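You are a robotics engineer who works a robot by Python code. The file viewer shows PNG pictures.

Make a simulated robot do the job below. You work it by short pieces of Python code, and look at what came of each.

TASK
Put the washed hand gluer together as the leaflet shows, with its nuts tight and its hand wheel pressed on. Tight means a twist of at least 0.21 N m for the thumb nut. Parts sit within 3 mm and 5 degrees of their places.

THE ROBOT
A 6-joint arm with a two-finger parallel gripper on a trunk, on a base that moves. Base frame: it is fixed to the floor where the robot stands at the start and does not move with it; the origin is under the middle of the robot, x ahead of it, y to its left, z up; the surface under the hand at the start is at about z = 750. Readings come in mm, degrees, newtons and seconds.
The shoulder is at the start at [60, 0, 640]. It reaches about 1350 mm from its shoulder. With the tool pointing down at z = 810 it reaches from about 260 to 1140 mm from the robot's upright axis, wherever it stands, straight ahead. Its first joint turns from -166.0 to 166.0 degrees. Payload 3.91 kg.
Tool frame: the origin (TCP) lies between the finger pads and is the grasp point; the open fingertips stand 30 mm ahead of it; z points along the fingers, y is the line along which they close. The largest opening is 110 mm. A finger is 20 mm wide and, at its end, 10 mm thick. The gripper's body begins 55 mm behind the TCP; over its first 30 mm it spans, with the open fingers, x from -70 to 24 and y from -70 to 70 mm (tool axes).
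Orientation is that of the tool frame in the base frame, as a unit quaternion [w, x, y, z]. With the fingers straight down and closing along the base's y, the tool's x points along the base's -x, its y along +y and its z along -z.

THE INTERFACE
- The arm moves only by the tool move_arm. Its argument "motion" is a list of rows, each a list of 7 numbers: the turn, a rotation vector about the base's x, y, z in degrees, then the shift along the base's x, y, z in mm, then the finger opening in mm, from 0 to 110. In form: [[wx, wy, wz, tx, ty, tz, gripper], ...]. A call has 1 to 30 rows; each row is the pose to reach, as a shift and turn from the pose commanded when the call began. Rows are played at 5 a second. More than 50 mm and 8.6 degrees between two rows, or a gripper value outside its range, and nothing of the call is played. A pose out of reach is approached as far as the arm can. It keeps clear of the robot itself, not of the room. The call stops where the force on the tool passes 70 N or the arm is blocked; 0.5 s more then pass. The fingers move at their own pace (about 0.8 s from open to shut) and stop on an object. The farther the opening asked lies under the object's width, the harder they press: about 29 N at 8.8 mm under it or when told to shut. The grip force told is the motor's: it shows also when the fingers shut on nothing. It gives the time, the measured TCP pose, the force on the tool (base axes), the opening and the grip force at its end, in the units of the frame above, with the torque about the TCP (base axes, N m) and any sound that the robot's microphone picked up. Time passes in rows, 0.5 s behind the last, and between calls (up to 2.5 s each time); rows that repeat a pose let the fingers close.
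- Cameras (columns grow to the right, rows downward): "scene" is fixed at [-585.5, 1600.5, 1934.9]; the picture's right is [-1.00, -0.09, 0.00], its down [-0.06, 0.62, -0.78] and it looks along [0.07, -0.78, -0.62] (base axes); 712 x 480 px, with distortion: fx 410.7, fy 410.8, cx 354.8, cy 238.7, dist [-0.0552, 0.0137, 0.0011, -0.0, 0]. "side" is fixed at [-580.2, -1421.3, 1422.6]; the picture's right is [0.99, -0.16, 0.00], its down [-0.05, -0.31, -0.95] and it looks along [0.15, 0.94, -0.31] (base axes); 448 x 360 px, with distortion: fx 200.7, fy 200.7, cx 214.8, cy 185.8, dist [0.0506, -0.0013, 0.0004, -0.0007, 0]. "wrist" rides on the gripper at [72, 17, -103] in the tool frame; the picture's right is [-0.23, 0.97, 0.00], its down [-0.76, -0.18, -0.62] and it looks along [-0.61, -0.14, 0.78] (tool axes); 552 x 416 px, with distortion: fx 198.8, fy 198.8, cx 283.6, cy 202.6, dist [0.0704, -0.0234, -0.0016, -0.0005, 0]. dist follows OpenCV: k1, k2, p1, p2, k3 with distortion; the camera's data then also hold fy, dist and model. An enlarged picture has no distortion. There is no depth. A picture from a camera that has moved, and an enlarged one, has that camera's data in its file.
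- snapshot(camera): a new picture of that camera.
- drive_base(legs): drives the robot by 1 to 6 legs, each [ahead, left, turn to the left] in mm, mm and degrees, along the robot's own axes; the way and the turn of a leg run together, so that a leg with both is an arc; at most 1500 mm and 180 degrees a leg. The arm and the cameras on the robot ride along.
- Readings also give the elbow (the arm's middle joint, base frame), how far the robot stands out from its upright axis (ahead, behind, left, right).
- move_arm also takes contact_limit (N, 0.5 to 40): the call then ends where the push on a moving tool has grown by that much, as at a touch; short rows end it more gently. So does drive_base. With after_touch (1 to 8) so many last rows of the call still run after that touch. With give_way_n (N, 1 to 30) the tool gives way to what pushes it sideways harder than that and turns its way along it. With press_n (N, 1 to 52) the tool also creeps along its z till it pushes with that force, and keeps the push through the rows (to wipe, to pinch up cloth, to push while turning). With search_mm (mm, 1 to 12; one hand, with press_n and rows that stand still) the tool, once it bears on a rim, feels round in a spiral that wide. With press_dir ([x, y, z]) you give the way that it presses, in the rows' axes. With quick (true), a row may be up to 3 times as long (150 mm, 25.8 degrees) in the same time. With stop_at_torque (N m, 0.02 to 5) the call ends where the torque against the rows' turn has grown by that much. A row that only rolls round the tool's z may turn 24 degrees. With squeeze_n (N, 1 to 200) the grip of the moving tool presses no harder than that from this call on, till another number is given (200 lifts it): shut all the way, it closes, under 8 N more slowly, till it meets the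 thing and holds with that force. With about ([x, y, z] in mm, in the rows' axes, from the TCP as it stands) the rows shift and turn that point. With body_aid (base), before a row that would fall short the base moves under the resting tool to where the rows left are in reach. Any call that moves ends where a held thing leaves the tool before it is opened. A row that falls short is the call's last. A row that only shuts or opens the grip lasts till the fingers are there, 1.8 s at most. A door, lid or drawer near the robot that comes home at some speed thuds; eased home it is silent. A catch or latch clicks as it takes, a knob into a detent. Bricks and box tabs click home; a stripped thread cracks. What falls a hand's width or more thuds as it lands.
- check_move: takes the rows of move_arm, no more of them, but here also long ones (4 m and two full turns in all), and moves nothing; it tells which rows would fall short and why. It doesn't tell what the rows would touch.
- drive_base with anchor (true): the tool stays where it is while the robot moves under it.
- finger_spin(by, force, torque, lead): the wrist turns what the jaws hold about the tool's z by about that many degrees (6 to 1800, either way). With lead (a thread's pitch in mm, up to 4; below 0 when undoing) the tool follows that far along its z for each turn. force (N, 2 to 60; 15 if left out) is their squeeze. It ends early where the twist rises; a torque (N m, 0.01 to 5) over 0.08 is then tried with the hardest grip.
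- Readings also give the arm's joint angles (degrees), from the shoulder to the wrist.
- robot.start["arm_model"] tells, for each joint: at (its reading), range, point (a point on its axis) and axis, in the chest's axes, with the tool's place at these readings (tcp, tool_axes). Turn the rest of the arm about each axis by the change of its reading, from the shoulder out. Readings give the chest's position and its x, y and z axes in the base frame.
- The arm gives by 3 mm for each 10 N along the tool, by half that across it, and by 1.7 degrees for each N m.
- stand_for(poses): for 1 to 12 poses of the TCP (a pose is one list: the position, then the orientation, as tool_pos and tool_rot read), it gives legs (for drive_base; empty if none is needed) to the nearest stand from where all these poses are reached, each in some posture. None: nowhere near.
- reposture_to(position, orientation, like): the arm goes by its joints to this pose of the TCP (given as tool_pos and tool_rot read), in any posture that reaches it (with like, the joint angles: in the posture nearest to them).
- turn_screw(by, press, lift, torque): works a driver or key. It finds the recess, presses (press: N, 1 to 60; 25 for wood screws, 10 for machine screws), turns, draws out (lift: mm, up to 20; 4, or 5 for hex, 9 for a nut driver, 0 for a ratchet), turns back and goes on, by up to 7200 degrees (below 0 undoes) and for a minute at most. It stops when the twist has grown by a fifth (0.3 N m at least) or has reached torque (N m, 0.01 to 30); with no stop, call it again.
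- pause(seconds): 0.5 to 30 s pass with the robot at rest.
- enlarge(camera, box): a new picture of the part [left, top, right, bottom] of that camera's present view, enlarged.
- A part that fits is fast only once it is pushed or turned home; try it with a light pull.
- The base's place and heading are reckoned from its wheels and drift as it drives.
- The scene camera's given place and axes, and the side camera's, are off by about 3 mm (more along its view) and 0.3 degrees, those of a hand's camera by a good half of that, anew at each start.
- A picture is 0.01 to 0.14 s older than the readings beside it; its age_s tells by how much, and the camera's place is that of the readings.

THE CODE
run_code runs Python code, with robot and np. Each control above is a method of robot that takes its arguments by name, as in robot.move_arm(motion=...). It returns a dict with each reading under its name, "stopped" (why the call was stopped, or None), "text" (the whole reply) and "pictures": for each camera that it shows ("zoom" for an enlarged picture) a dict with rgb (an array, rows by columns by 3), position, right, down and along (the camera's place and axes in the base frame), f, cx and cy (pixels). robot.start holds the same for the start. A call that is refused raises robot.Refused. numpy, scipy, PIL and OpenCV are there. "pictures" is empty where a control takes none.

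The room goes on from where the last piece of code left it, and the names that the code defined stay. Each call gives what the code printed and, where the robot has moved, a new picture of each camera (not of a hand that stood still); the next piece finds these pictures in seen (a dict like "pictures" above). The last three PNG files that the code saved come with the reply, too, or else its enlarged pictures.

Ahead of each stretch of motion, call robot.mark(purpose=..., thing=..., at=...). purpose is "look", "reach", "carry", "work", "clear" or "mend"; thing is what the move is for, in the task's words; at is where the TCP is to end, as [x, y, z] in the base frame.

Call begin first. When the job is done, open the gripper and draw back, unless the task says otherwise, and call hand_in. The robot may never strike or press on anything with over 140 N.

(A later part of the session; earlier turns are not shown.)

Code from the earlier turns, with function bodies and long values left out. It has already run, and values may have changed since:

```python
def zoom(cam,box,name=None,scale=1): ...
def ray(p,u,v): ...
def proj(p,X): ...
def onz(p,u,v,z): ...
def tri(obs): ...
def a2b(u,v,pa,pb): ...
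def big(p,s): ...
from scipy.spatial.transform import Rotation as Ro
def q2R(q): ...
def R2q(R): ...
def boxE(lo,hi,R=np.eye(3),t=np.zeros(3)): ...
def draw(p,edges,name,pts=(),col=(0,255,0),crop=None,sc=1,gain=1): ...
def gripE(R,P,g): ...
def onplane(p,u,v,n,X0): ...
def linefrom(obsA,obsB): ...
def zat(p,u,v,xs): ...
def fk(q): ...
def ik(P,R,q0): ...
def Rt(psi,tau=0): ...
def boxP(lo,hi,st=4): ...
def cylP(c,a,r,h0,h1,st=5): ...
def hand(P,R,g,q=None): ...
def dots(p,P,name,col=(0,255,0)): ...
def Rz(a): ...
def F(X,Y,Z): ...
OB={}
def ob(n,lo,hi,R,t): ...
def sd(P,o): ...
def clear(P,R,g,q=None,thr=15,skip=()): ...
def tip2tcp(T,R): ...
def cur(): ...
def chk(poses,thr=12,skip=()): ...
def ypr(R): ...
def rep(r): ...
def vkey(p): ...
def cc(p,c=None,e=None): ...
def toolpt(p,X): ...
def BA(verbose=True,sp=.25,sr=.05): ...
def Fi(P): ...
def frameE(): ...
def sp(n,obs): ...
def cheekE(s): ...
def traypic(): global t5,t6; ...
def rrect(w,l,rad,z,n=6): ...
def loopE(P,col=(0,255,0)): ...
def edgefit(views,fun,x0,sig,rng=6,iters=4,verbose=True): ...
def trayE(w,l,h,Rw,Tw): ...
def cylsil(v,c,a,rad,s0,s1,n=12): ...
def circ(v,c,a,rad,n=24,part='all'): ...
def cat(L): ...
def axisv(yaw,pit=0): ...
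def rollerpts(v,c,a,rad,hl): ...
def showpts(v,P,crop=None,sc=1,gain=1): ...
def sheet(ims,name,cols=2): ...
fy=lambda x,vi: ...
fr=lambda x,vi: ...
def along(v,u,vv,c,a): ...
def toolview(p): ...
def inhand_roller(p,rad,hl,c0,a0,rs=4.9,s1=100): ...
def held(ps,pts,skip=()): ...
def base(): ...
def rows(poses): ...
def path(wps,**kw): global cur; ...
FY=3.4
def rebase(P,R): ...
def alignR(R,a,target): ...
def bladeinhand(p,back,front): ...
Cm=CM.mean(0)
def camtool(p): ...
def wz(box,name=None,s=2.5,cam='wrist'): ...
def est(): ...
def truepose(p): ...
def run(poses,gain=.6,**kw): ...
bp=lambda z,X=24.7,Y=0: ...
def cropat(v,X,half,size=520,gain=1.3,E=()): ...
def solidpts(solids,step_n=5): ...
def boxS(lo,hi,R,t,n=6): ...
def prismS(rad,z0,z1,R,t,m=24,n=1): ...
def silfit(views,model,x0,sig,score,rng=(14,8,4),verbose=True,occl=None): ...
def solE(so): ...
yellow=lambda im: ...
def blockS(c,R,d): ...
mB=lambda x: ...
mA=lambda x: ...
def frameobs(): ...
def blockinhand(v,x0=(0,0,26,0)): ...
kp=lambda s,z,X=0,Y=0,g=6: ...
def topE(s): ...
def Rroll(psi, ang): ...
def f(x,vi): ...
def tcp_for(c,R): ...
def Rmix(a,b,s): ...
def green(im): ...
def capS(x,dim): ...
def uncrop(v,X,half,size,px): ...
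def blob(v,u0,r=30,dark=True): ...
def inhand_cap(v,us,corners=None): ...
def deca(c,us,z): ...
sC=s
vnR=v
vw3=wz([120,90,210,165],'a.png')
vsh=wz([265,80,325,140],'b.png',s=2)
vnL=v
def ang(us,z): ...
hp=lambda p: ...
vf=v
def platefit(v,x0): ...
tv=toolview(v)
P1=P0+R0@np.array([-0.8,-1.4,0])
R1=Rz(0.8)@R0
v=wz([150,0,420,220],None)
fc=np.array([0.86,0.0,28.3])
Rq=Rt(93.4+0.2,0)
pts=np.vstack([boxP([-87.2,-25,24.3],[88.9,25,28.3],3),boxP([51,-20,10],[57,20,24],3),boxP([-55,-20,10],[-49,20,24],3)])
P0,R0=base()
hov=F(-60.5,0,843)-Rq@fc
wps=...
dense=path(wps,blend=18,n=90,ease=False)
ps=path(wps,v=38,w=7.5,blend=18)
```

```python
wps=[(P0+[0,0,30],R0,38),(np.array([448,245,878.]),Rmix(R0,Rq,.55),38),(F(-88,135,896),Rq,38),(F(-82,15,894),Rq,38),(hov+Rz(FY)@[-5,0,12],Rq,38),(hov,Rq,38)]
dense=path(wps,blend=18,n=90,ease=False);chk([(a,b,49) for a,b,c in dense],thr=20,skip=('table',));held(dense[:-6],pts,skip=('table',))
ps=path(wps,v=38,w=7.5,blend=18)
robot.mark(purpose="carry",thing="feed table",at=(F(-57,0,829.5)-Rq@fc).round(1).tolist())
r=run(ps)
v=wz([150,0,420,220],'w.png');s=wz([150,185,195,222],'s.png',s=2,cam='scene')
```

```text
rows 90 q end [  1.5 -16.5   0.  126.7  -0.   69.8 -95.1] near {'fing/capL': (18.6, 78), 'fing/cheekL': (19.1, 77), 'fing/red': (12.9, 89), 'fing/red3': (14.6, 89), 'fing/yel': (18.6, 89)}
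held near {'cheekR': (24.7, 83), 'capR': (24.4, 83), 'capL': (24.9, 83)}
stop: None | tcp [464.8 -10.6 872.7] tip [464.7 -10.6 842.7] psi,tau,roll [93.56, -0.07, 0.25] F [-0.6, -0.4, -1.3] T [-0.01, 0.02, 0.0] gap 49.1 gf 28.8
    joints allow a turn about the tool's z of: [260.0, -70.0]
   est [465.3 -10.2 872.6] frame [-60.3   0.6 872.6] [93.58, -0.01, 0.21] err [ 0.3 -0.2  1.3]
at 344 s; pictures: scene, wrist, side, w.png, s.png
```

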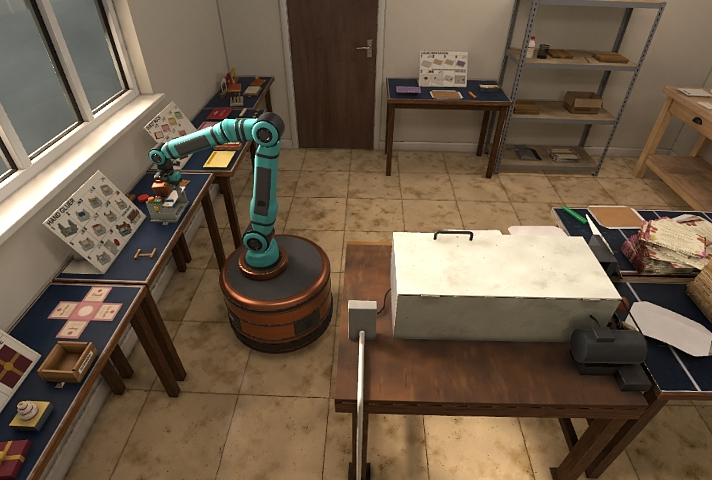

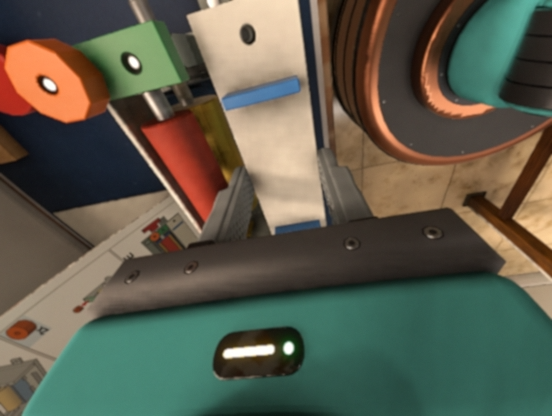

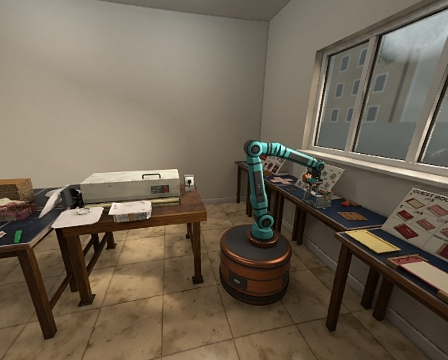

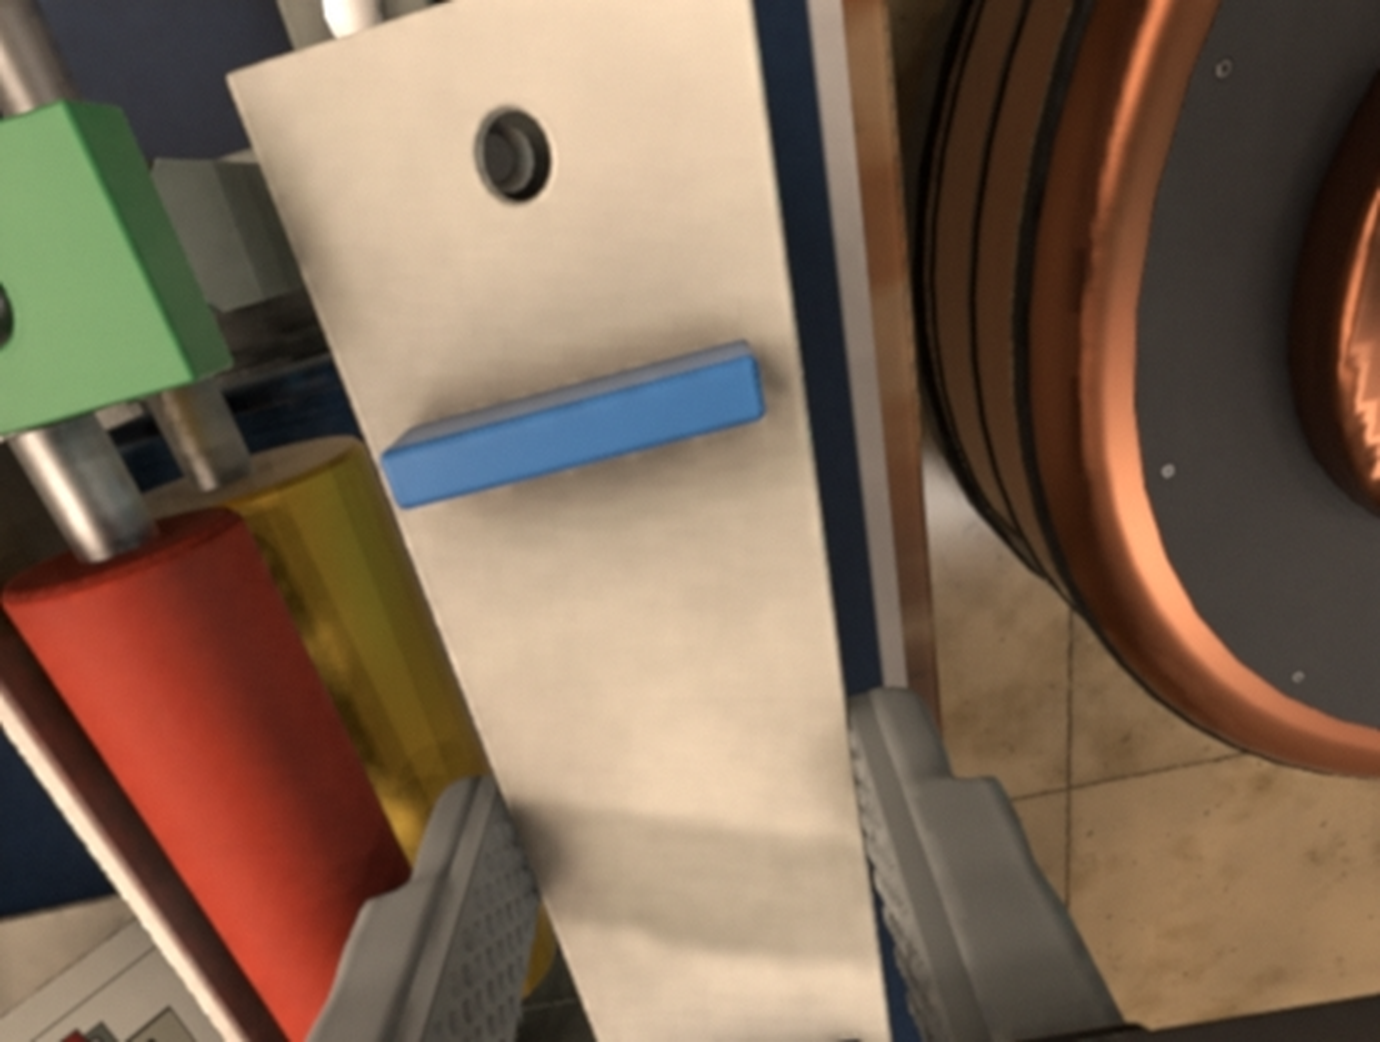

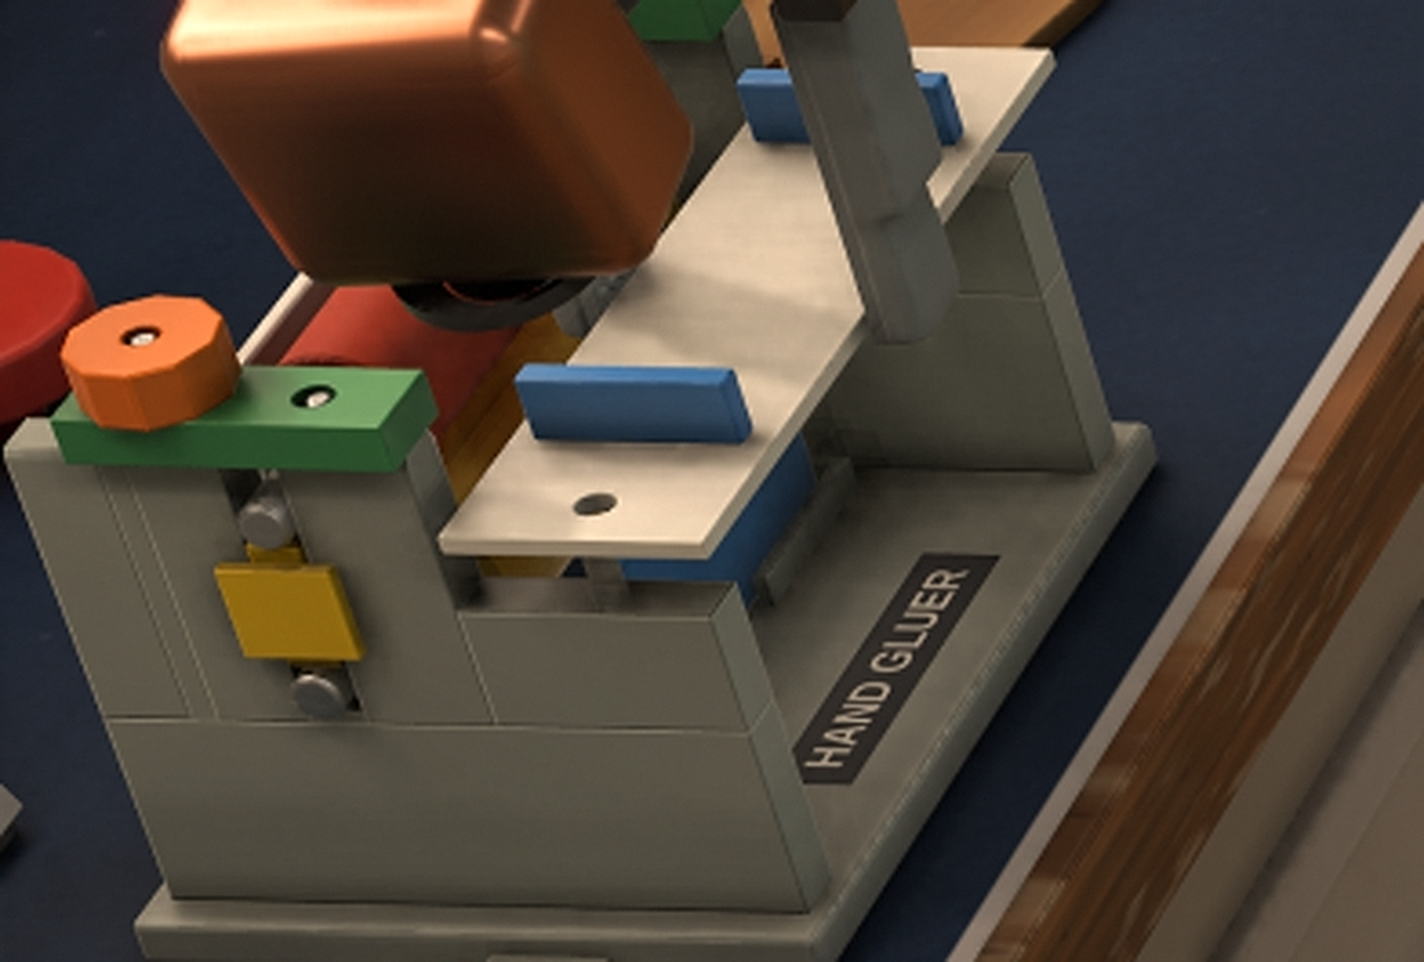

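```python
xp=platefit(v,[0.86,0,24.3,.25,0]);T_,R_=v['tool'];Rm=Ro.from_euler('zy',xp[3:],degrees=True).as_matrix()
print('holes by hand',[Fi(T_+R_@(xp[:3]+Rm@[sx*76,0,0])).round(2).tolist() for sx in(1,-1)])
z=wz([228,18,268,50],'a.png',s=2)
cs_=cc(s)
for zt in (846,847,848,849): print(zt,'scene hole L',Fi(onz(cs_,595,504,zt)),'corners',[Fi(onz(cs_,*u,zt))[:2].round(1).tolist() for u in((440,539),(705,544),(1052,49))])
wv=wz([0,0,200,150],'b.png',s=2)
```

```text
[0.82, -0.03, 24.37, 0.24, 0.02] sd [0.07, 0.09, 0.31, 0.08, 0.24] rms px 1.17 n 54
holes by hand [[-60.19, -76.08, 848.25], [-60.08, 75.92, 848.25]]
846 scene hole L [-58.4  73.7 846. ] corners [[-34.4, 86.4], [-84.0, 86.1], [-84.2, -90.4]]
847 scene hole L [-59.3  75.2 847. ] corners [[-35.3, 87.9], [-84.9, 87.5], [-85.1, -88.7]]
848 scene hole L [-60.2  76.7 848. ] corners [[-36.2, 89.3], [-85.8, 89.0], [-85.9, -87.1]]
849 scene hole L [-61.1  78.1 849. ] corners [[-37.1, 90.8], [-86.6, 90.5], [-86.8, -85.5]]
at 344 s; pictures: a.png, b.png
```

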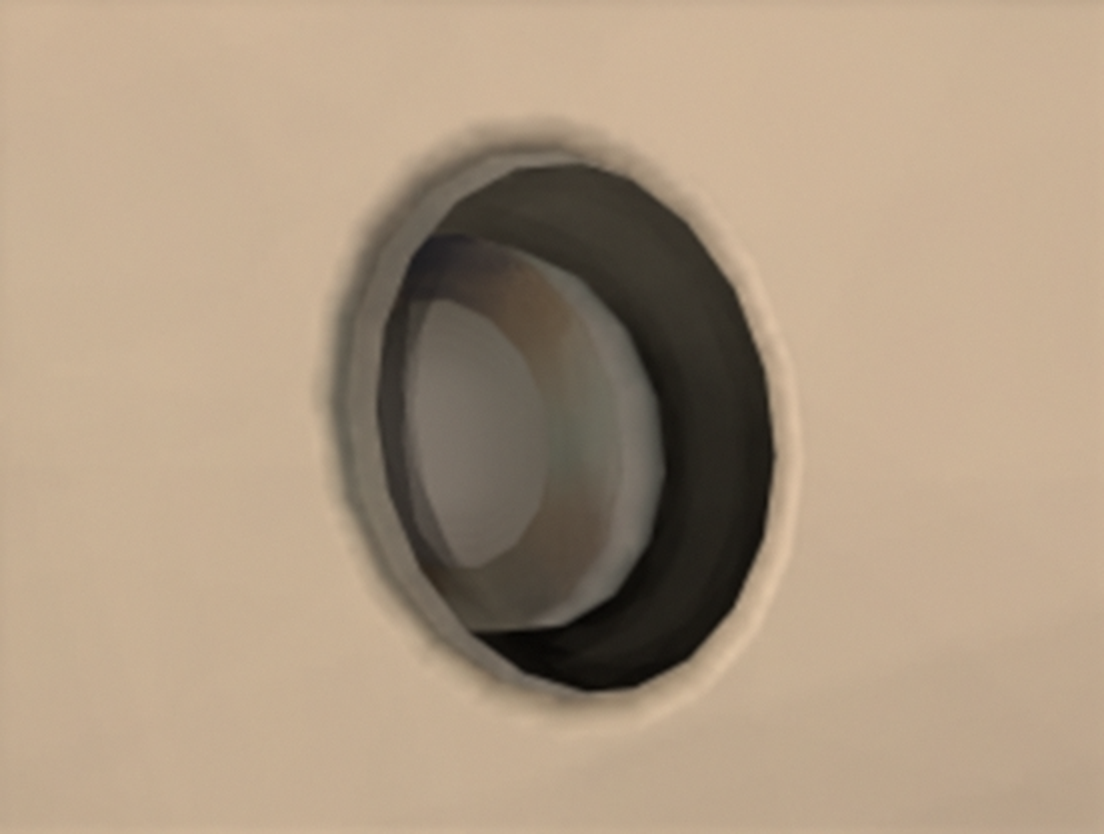

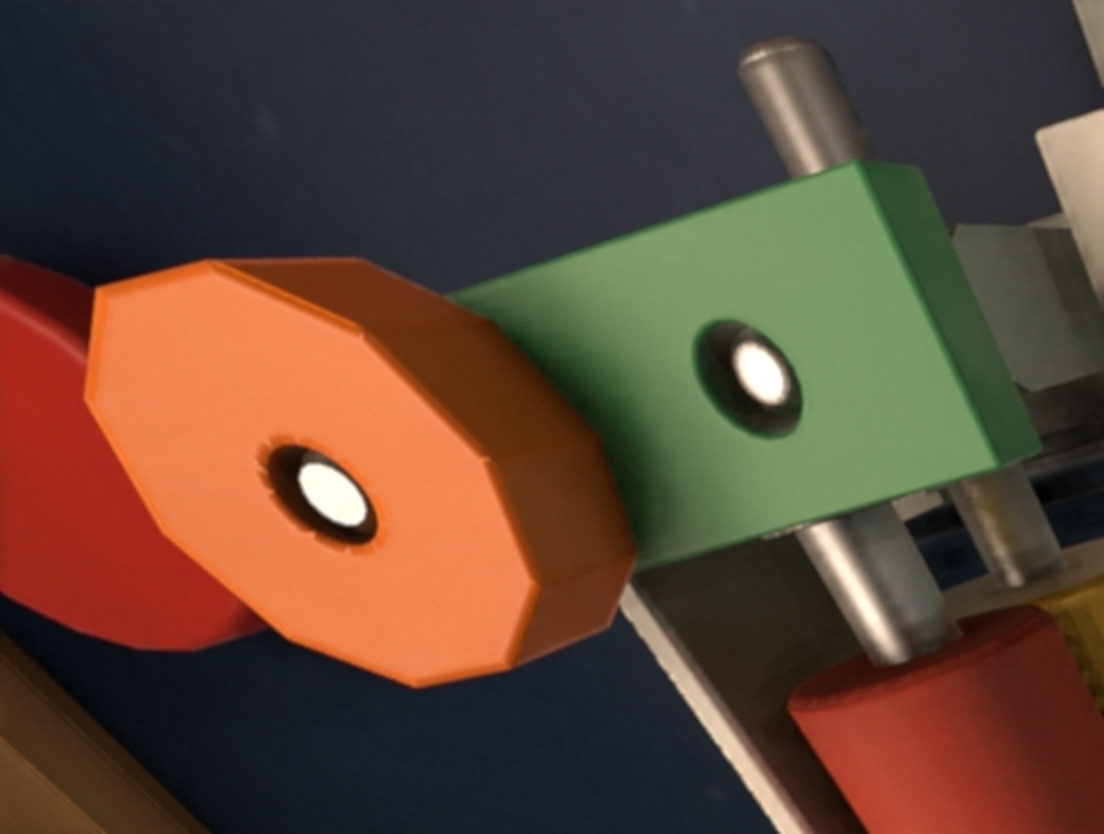

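```python
c=cc(z);print('pin',Fi(onz(c,452,433,836.5)).round(2).tolist(),'hole',Fi(onz(c,553,421,848.25)).round(2).tolist())
c=cc(wv);print('stud',Fi(onz(c,333,494,881.5)),'cap pin',Fi(onz(c,760,373,869)))
c=cc(v);print('roller end',Fi(onz(c,110,560,848)))
```

```text
pin [-56.88, -76.83, 836.5] hole [-60.28, -76.08, 848.25]
stud [ 16.1 -76.6 881.5] cap pin [-13.  -76.8 869. ]
roller end [  1.3 -50.3 848. ]
at 344 s; pictures: none, as the robot has not moved
```

```python
P0,R0=base();d=Rz(FY)@np.array([3.15,-0.65,0]);R1=Rz(0.1)@R0
ps=[(P0+d*k+[0,0,-z_],R1,38) for k,z_ in ((.7,2),(1,4),(1,6),(1,7.5),(1,9),(1,11),(1,13),(1,15),(1,16.5))]
r=run(ps,contact_limit=5)
v=wz([150,0,420,220],'w.png');s=wz([150,185,195,222],'s.png',s=2,cam='scene')
T_,R_=v['tool'];print(Fi(T_+R_@fc))
```

```text
stop: None | tcp [468.2 -10.9 855. ] tip [468.2 -10.9 825. ] psi,tau,roll [93.73, -0.08, 0.08] F [0.7, 0.1, 0.3] T [-0.05, -0.08, -0.03] gap 49.1 gf 29.5
    joints allow a turn about the tool's z of: [260.0, -70.0]
   est [517.6 -35.8 864.6] frame [ -9.5 -28.  864.6] [18.16, 8.73, 30.42] err [ 49.2 -25.2   9. ]
[  9.4 -19.8 845.7]
at 346 s; pictures: scene, wrist, side, w.png, s.png
```

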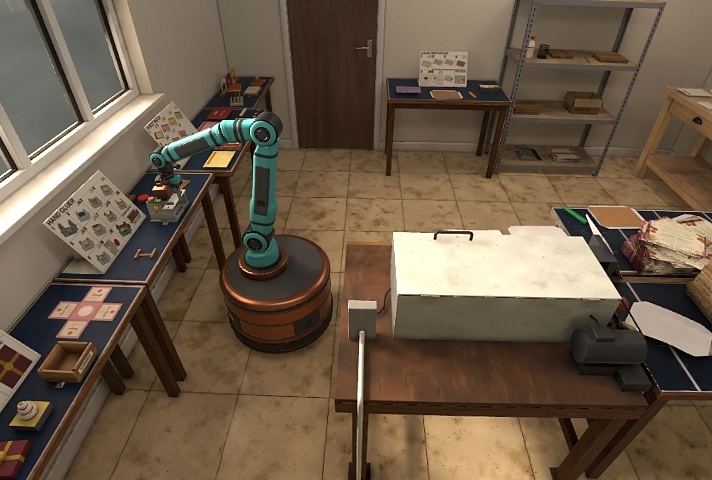

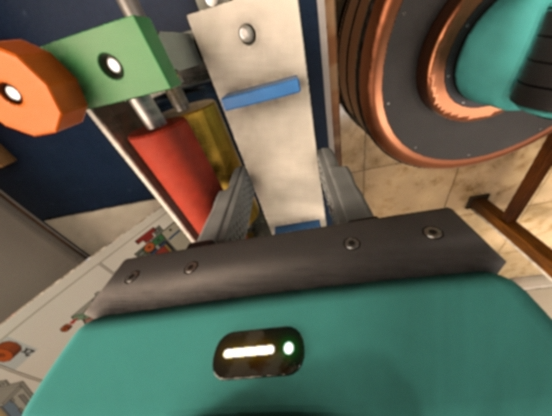

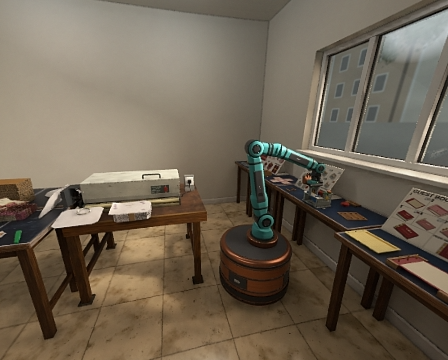

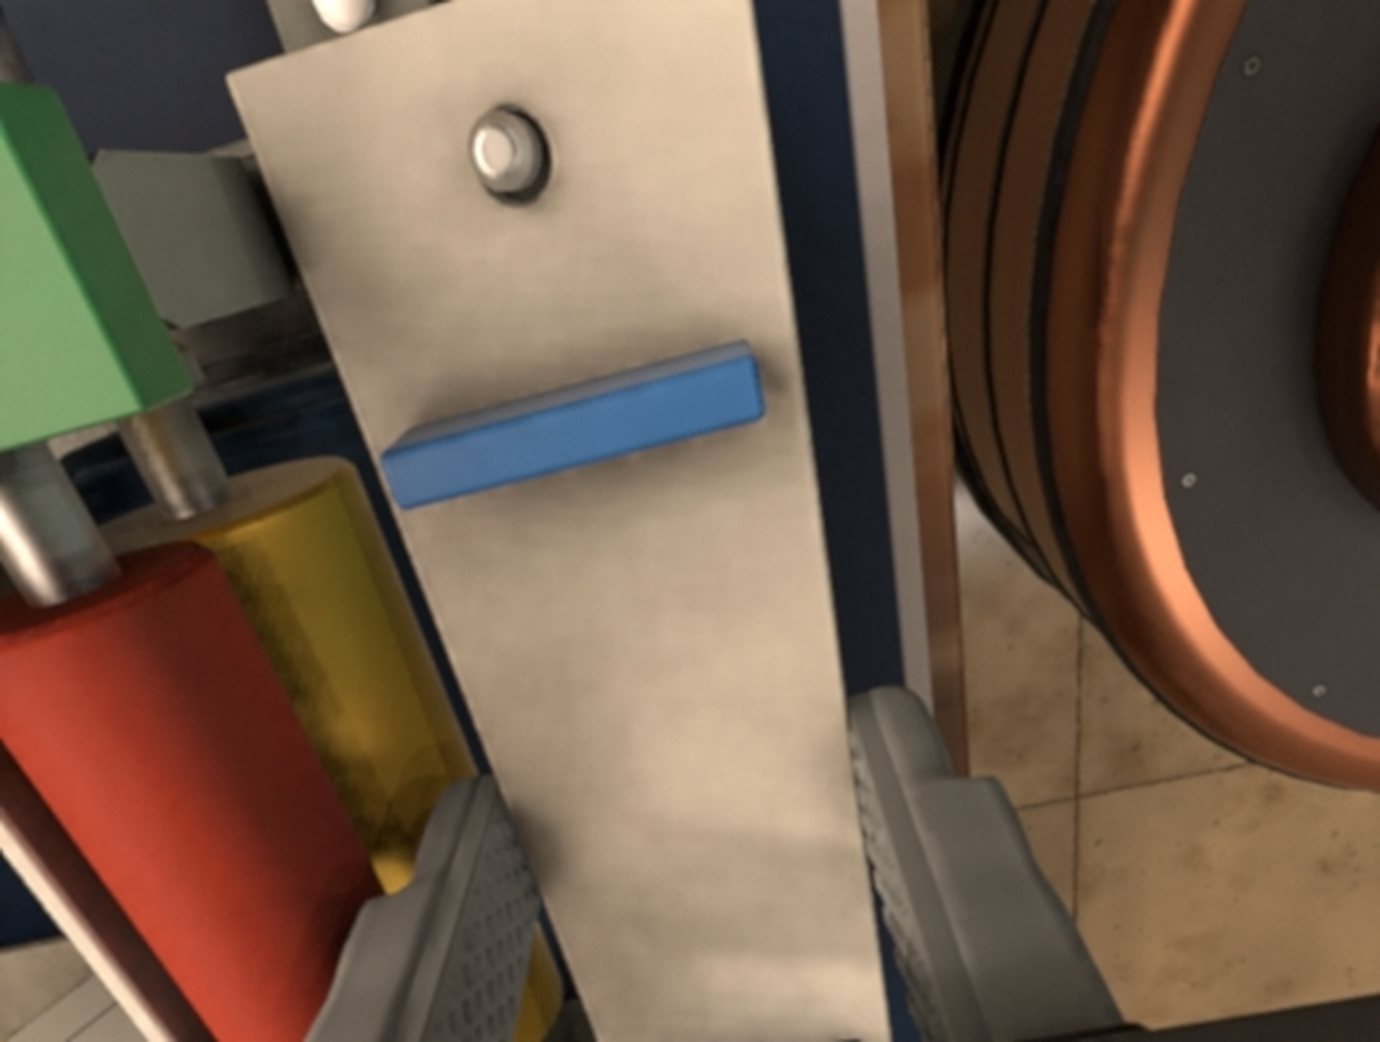

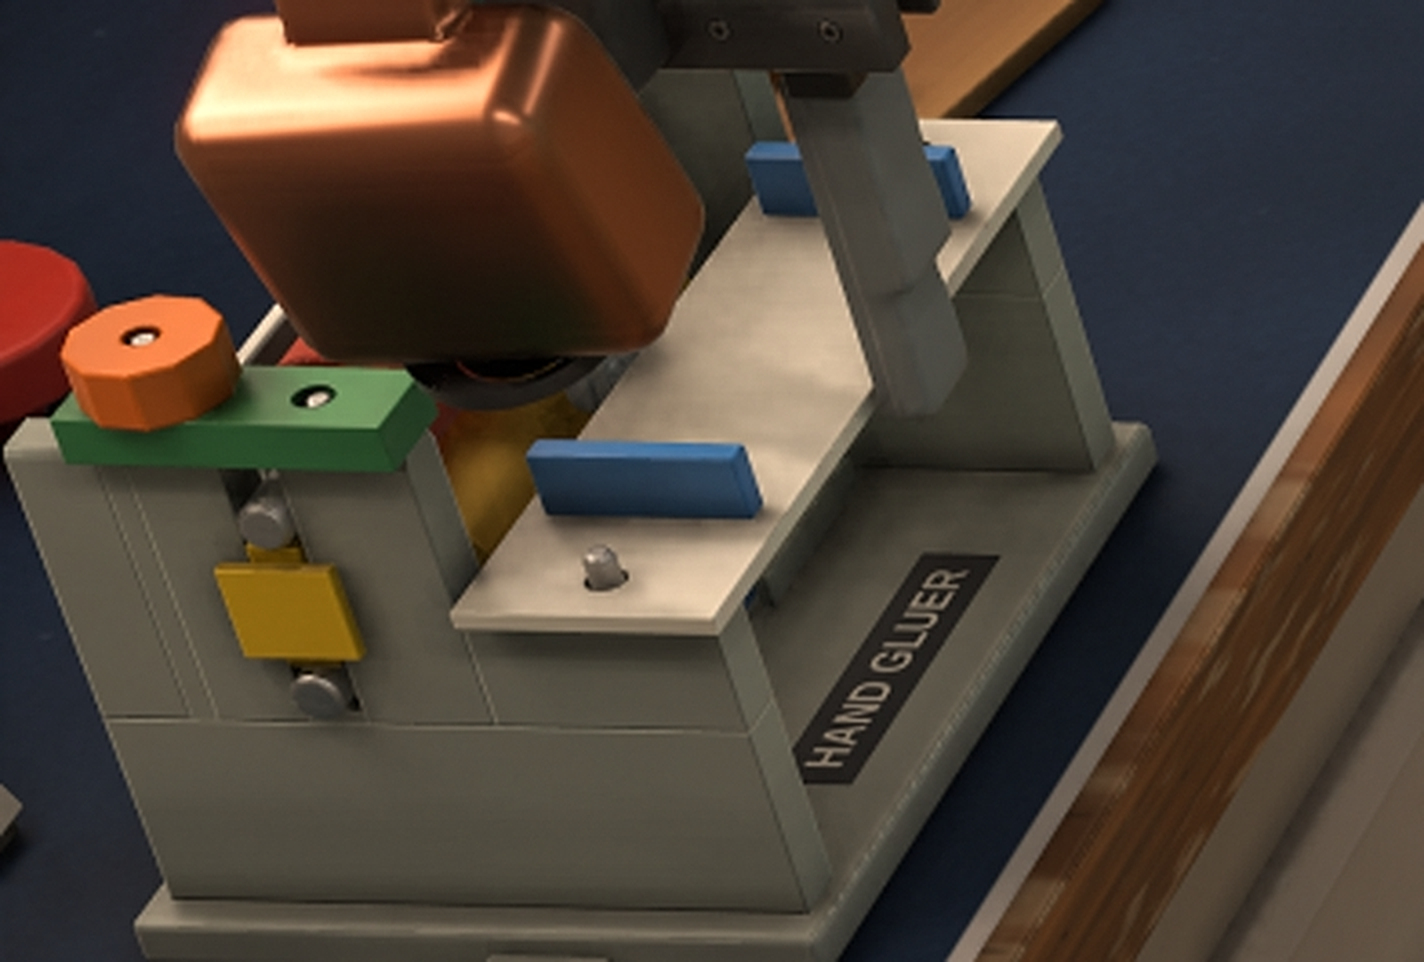

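```python
M_=np.c_[vf['right'],vf['down'],vf['along']];U_,_,Vt_=np.linalg.svd(M_);Rm=vf['tool'][1].T@(U_@Vt_)
_RM=Rm.copy();_CM=Cm.copy()
def camtool(p):
    M=np.c_[p['right'],p['down'],p['along']];U,_,Vt=np.linalg.svd(M);R=U@Vt@_RM.T;return np.array(p['position'])-R@_CM,R
print(_RM.round(3).tolist(),camtool(vnL)[0],vnL['tool'][0])
Te,Re=est();print(Te,Fi(Te),ypr(Re),'cmd was',ps[-1][0],'plate bottom',Fi(Te+Re@fc))
rebase(.4*ps[-1][0]+.6*Te,Ro.from_matrix([Re,ps[-1][1]]).mean([.6,.4]).as_matrix())
cs_=cc(s)
for zt in (830,831,832,833): print(zt,[Fi(onz(cs_,*u,zt))[:2].round(1).tolist() for u in((451,614),(716,620),(1057,122))])
S0=cc(sC);print('step top',[Fi(onz(S0,*u,zt))[:2].round(1).tolist() for u in((755,672),) for zt in(826,827,828,829)])
```

```text
[[-0.227, -0.762, -0.607], [0.974, -0.178, -0.141], [-0.0, -0.623, 0.782]] [534.4  70.7 921.9] [534.4  70.7 921.9]
[466.6 -10.3 855.4] [-59.    0.5 855.4] [93.8 -0.   0.1] cmd was [468.4 -10.6 855.6] plate bottom [-59.   -0.4 827.1]
830 [[-32.3, 87.6], [-82.2, 87.6], [-81.6, -88.9]]
831 [[-33.1, 89.0], [-83.1, 89.0], [-82.5, -87.3]]
832 [[-34.0, 90.5], [-83.9, 90.4], [-83.3, -85.7]]
833 [[-34.9, 91.9], [-84.8, 91.9], [-84.2, -84.1]]
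step top [[-75.5, 77.4], [-76.3, 78.9], [-77.2, 80.3], [-78.0, 81.7]]
at 346 s; pictures: 370_zoom.png
```

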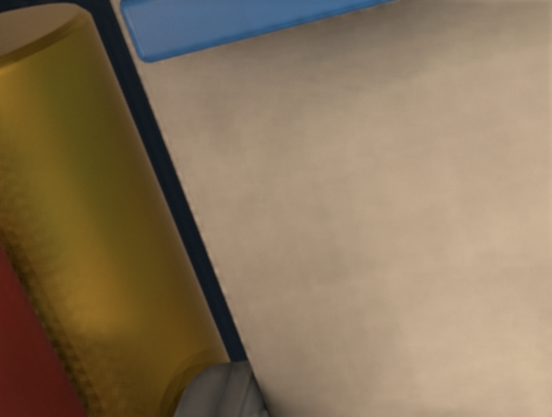

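```python
P0,R0=base()
r=run([(P0+[0,0,-k],R0,38) for k in (0.7,1.4,2.1,2.8,3.5)],contact_limit=3)
s=wz([150,185,195,222],'s.png',s=2,cam='scene');print(clear(*base(),54,thr=10))
```

```text
stop: stopped in row 3: the force on the tool changed by as much as was asked; the commanded pose now lies on the row's line, as far along as the tool got | tcp [468.1 -10.9 855. ] tip [468.1 -10.9 825. ] psi,tau,roll [93.81, 0.0, 0.0] F [0.2, 0.8, -0.2] T [0.12, -0.04, 0.13] gap 49.1 gf 28.8
    joints allow a turn about the tool's z of: [260.0, -70.0] / stopped in row 3: the force on the tool changed by as much as was asked; the commanded pose now lies on the row's line, as far along as the tool got
   est [466.4 -10.3 855.4] frame [-59.2   0.5 855.4] [93.87, -0.01, 0.05] err [-0.9  0.1  3.4]
{'fing/yel': 6.7, 'fing/red': 5.1}
at 347 s; pictures: scene, wrist, side, s.png
```

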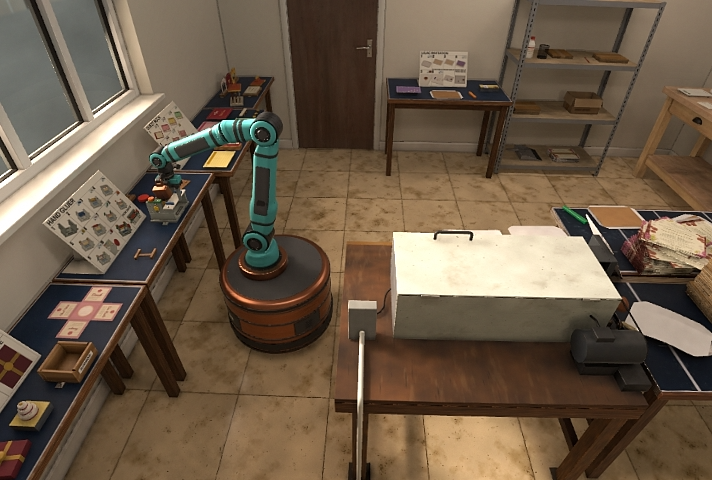

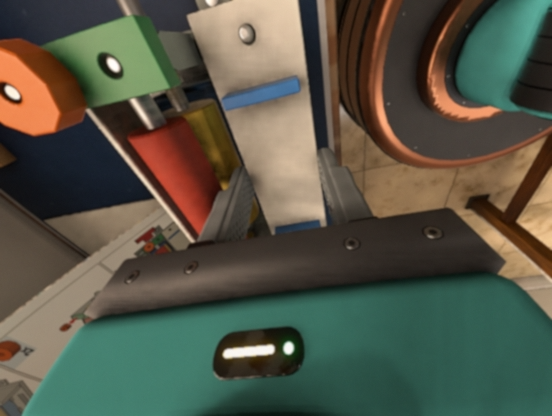

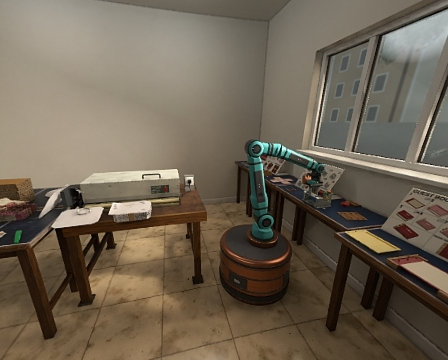

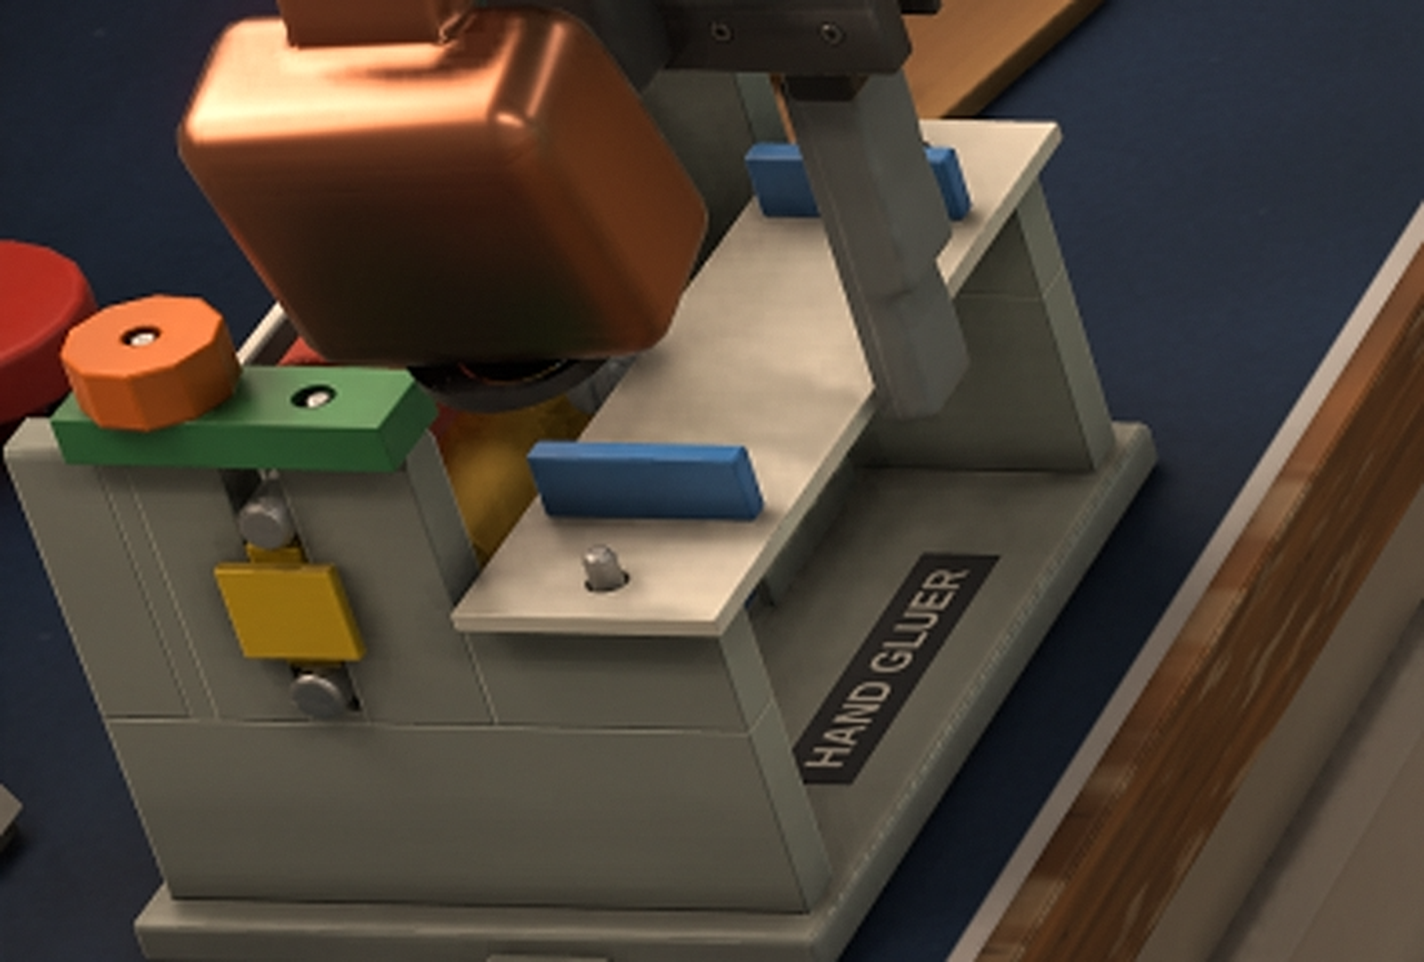

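```python
def red(im): return im[...,0]-.5*(im[...,1]+im[...,2])
sW=wz([140,190,155,204],None,s=1.6,cam='scene');dW=wz([318,186,345,210],'b.png',s=2,cam='side')
def wheelS(x): return [prismS(x[3],x[4]-x[5],x[4],Rz(x[2]),np.array([x[0],x[1],0.]),m=20,n=2)]
c=cc(vw3)
us=[(447,240),(364,272),(302,334),(275,418),(283,520),(326,622),(392,712),(476,783),(573,838),(672,868),(772,871),(856,845)]
for zt in (774,775,776):
    Vv=np.array([onz(c,*u,zt)[:2] for u in us]);A_=np.c_[2*Vv,np.ones(len(Vv))];sol=np.linalg.lstsq(A_,(Vv**2).sum(1),rcond=None)[0];rr=np.sqrt(sol[2]+sol[:2]@sol[:2]);dd=Vv-sol[:2]
    an=np.degrees(np.arctan2(dd[:,1],dd[:,0]));print(zt,sol[:2],rr.round(2),np.diff(an).round(0),(np.degrees(np.angle(np.exp(20j*np.radians(an)).mean()))/20).round(1))
print('view error of vw3 approx',Fi(onz(cc(vnR),905,627,869)),'vs',[-14.5,-76])
draw(cc(sC),solE(wheelS([694.4,-92.7,0,28,775.5,13])),'a.png',crop=(100,380,400,600),sc=4)
```

```text
774 [694.2 -93.2] 27.9 [17. 18. 18. 19. 18. 18. 17. 18. 18. 19. 19.] -2.5
775 [693.5 -93.4] 27.79 [17. 18. 18. 19. 18. 18. 17. 18. 18. 19. 19.] -2.5
776 [692.9 -93.7] 27.68 [17. 18. 18. 19. 18. 18. 17. 18. 18. 19. 19.] -2.5
view error of vw3 approx [-16.8 -75.8 869. ] vs [-14.5, -76]
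at 347 s; pictures: b.png, a.png
```

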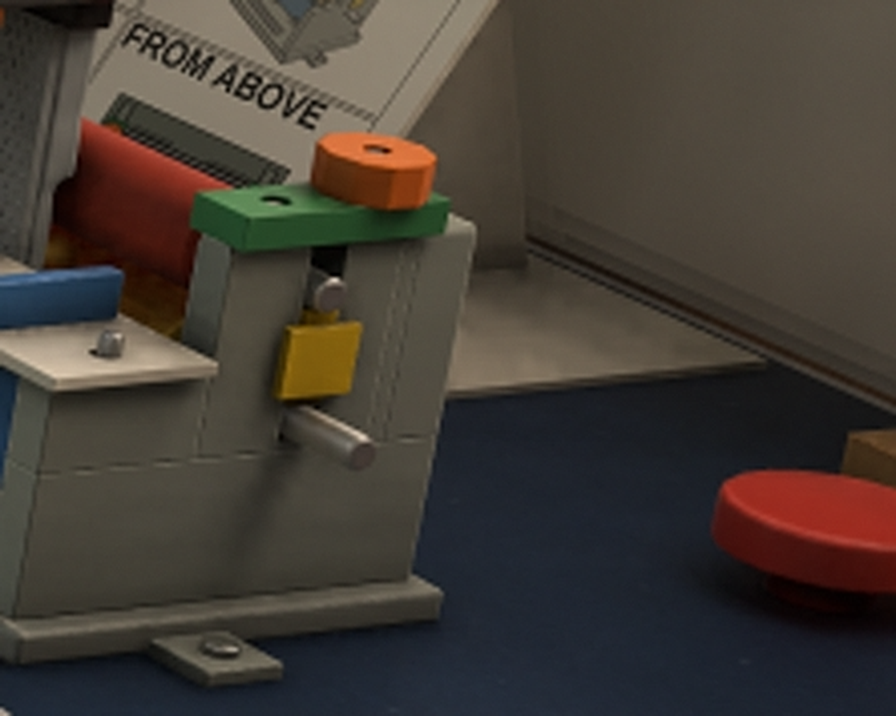

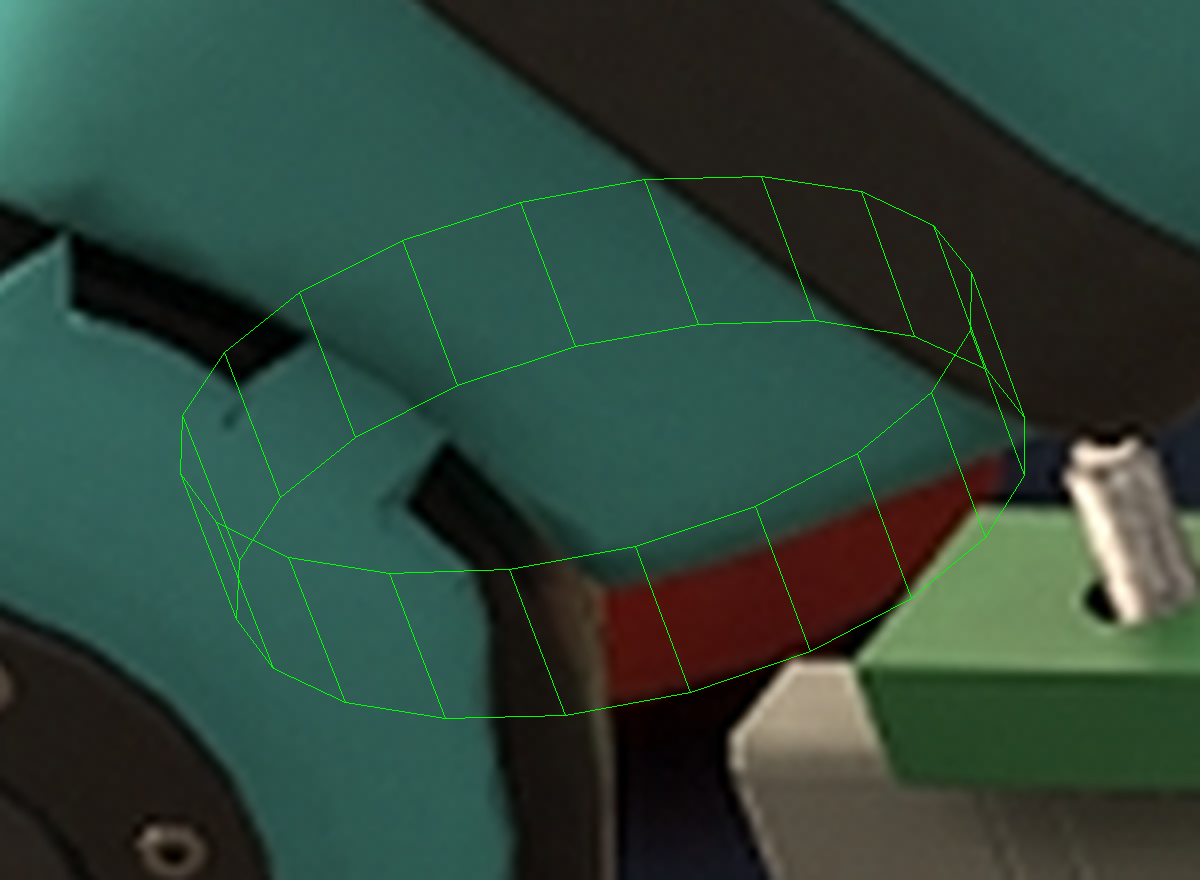

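```python
dW2=wz([332,196,352,212],None,s=2,cam='side')
w3=cc(vw3);w3['position']=w3['position']+Rz(FY)@[2.3,0.2,0]
Vs=[w3,cc(sW),cc(dW2)]
xw=silfit(Vs,wheelS,np.array([695.5,-93,-2.5,28,775,12.5]),np.array([3,3,1,1,2,2]),red,rng=(20,10,5))
ims=[draw(vv,solE(wheelS(xw)+[prismS(12.7,750,xw[4]-xw[5],np.eye(3),np.array([xw[0],xw[1],0]))]),None,gain=1.4,sc=800/vv['rgb'].shape[1]) for vv in Vs]
sheet(ims,'a.png')
sh_=cc(vsh);sh_['position']=sh_['position']+Rz(FY)@[2.3,0.2,0]
E_,e_=tri([(sh_,529,222),(cc(dW),362,454)]);print('shaft end',Fi(E_),e_)
print('side check: nut hole',Fi(onz(cc(dW),377,149,883)),'pin',Fi(onz(cc(dW),111,334,836)))
print('wrist only',[Fi(onz(sh_,529,222,zz)) for zz in (809,810,811)])
draw(cc(dW),[],'b.png',pts=[F(14.5,-76,883),F(-57,-76,836),F(0,-105,809.5),F(-14.5,-76,871),F(0,-86,846.5)],sc=1.6)
```

```text
[696.35, -93.03, -2.6, 27.95, 774.26, 12.38] sd [0.06, 0.04, 0.59, 0.04, 0.11, 0.15] rms 0.93 [44, 39, 46]
shaft end [   0.6 -104.8  809.4] [0.09, 0.09]
side check: nut hole [ 14.8 -76.  883. ] pin [-55.2 -74.  836. ]
wrist only [array([   0.6, -104.6,  809. ]), array([   0.6, -104.8,  810. ]), array([   0.6, -105. ,  811. ])]
at 347 s; pictures: a.png, b.png
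```

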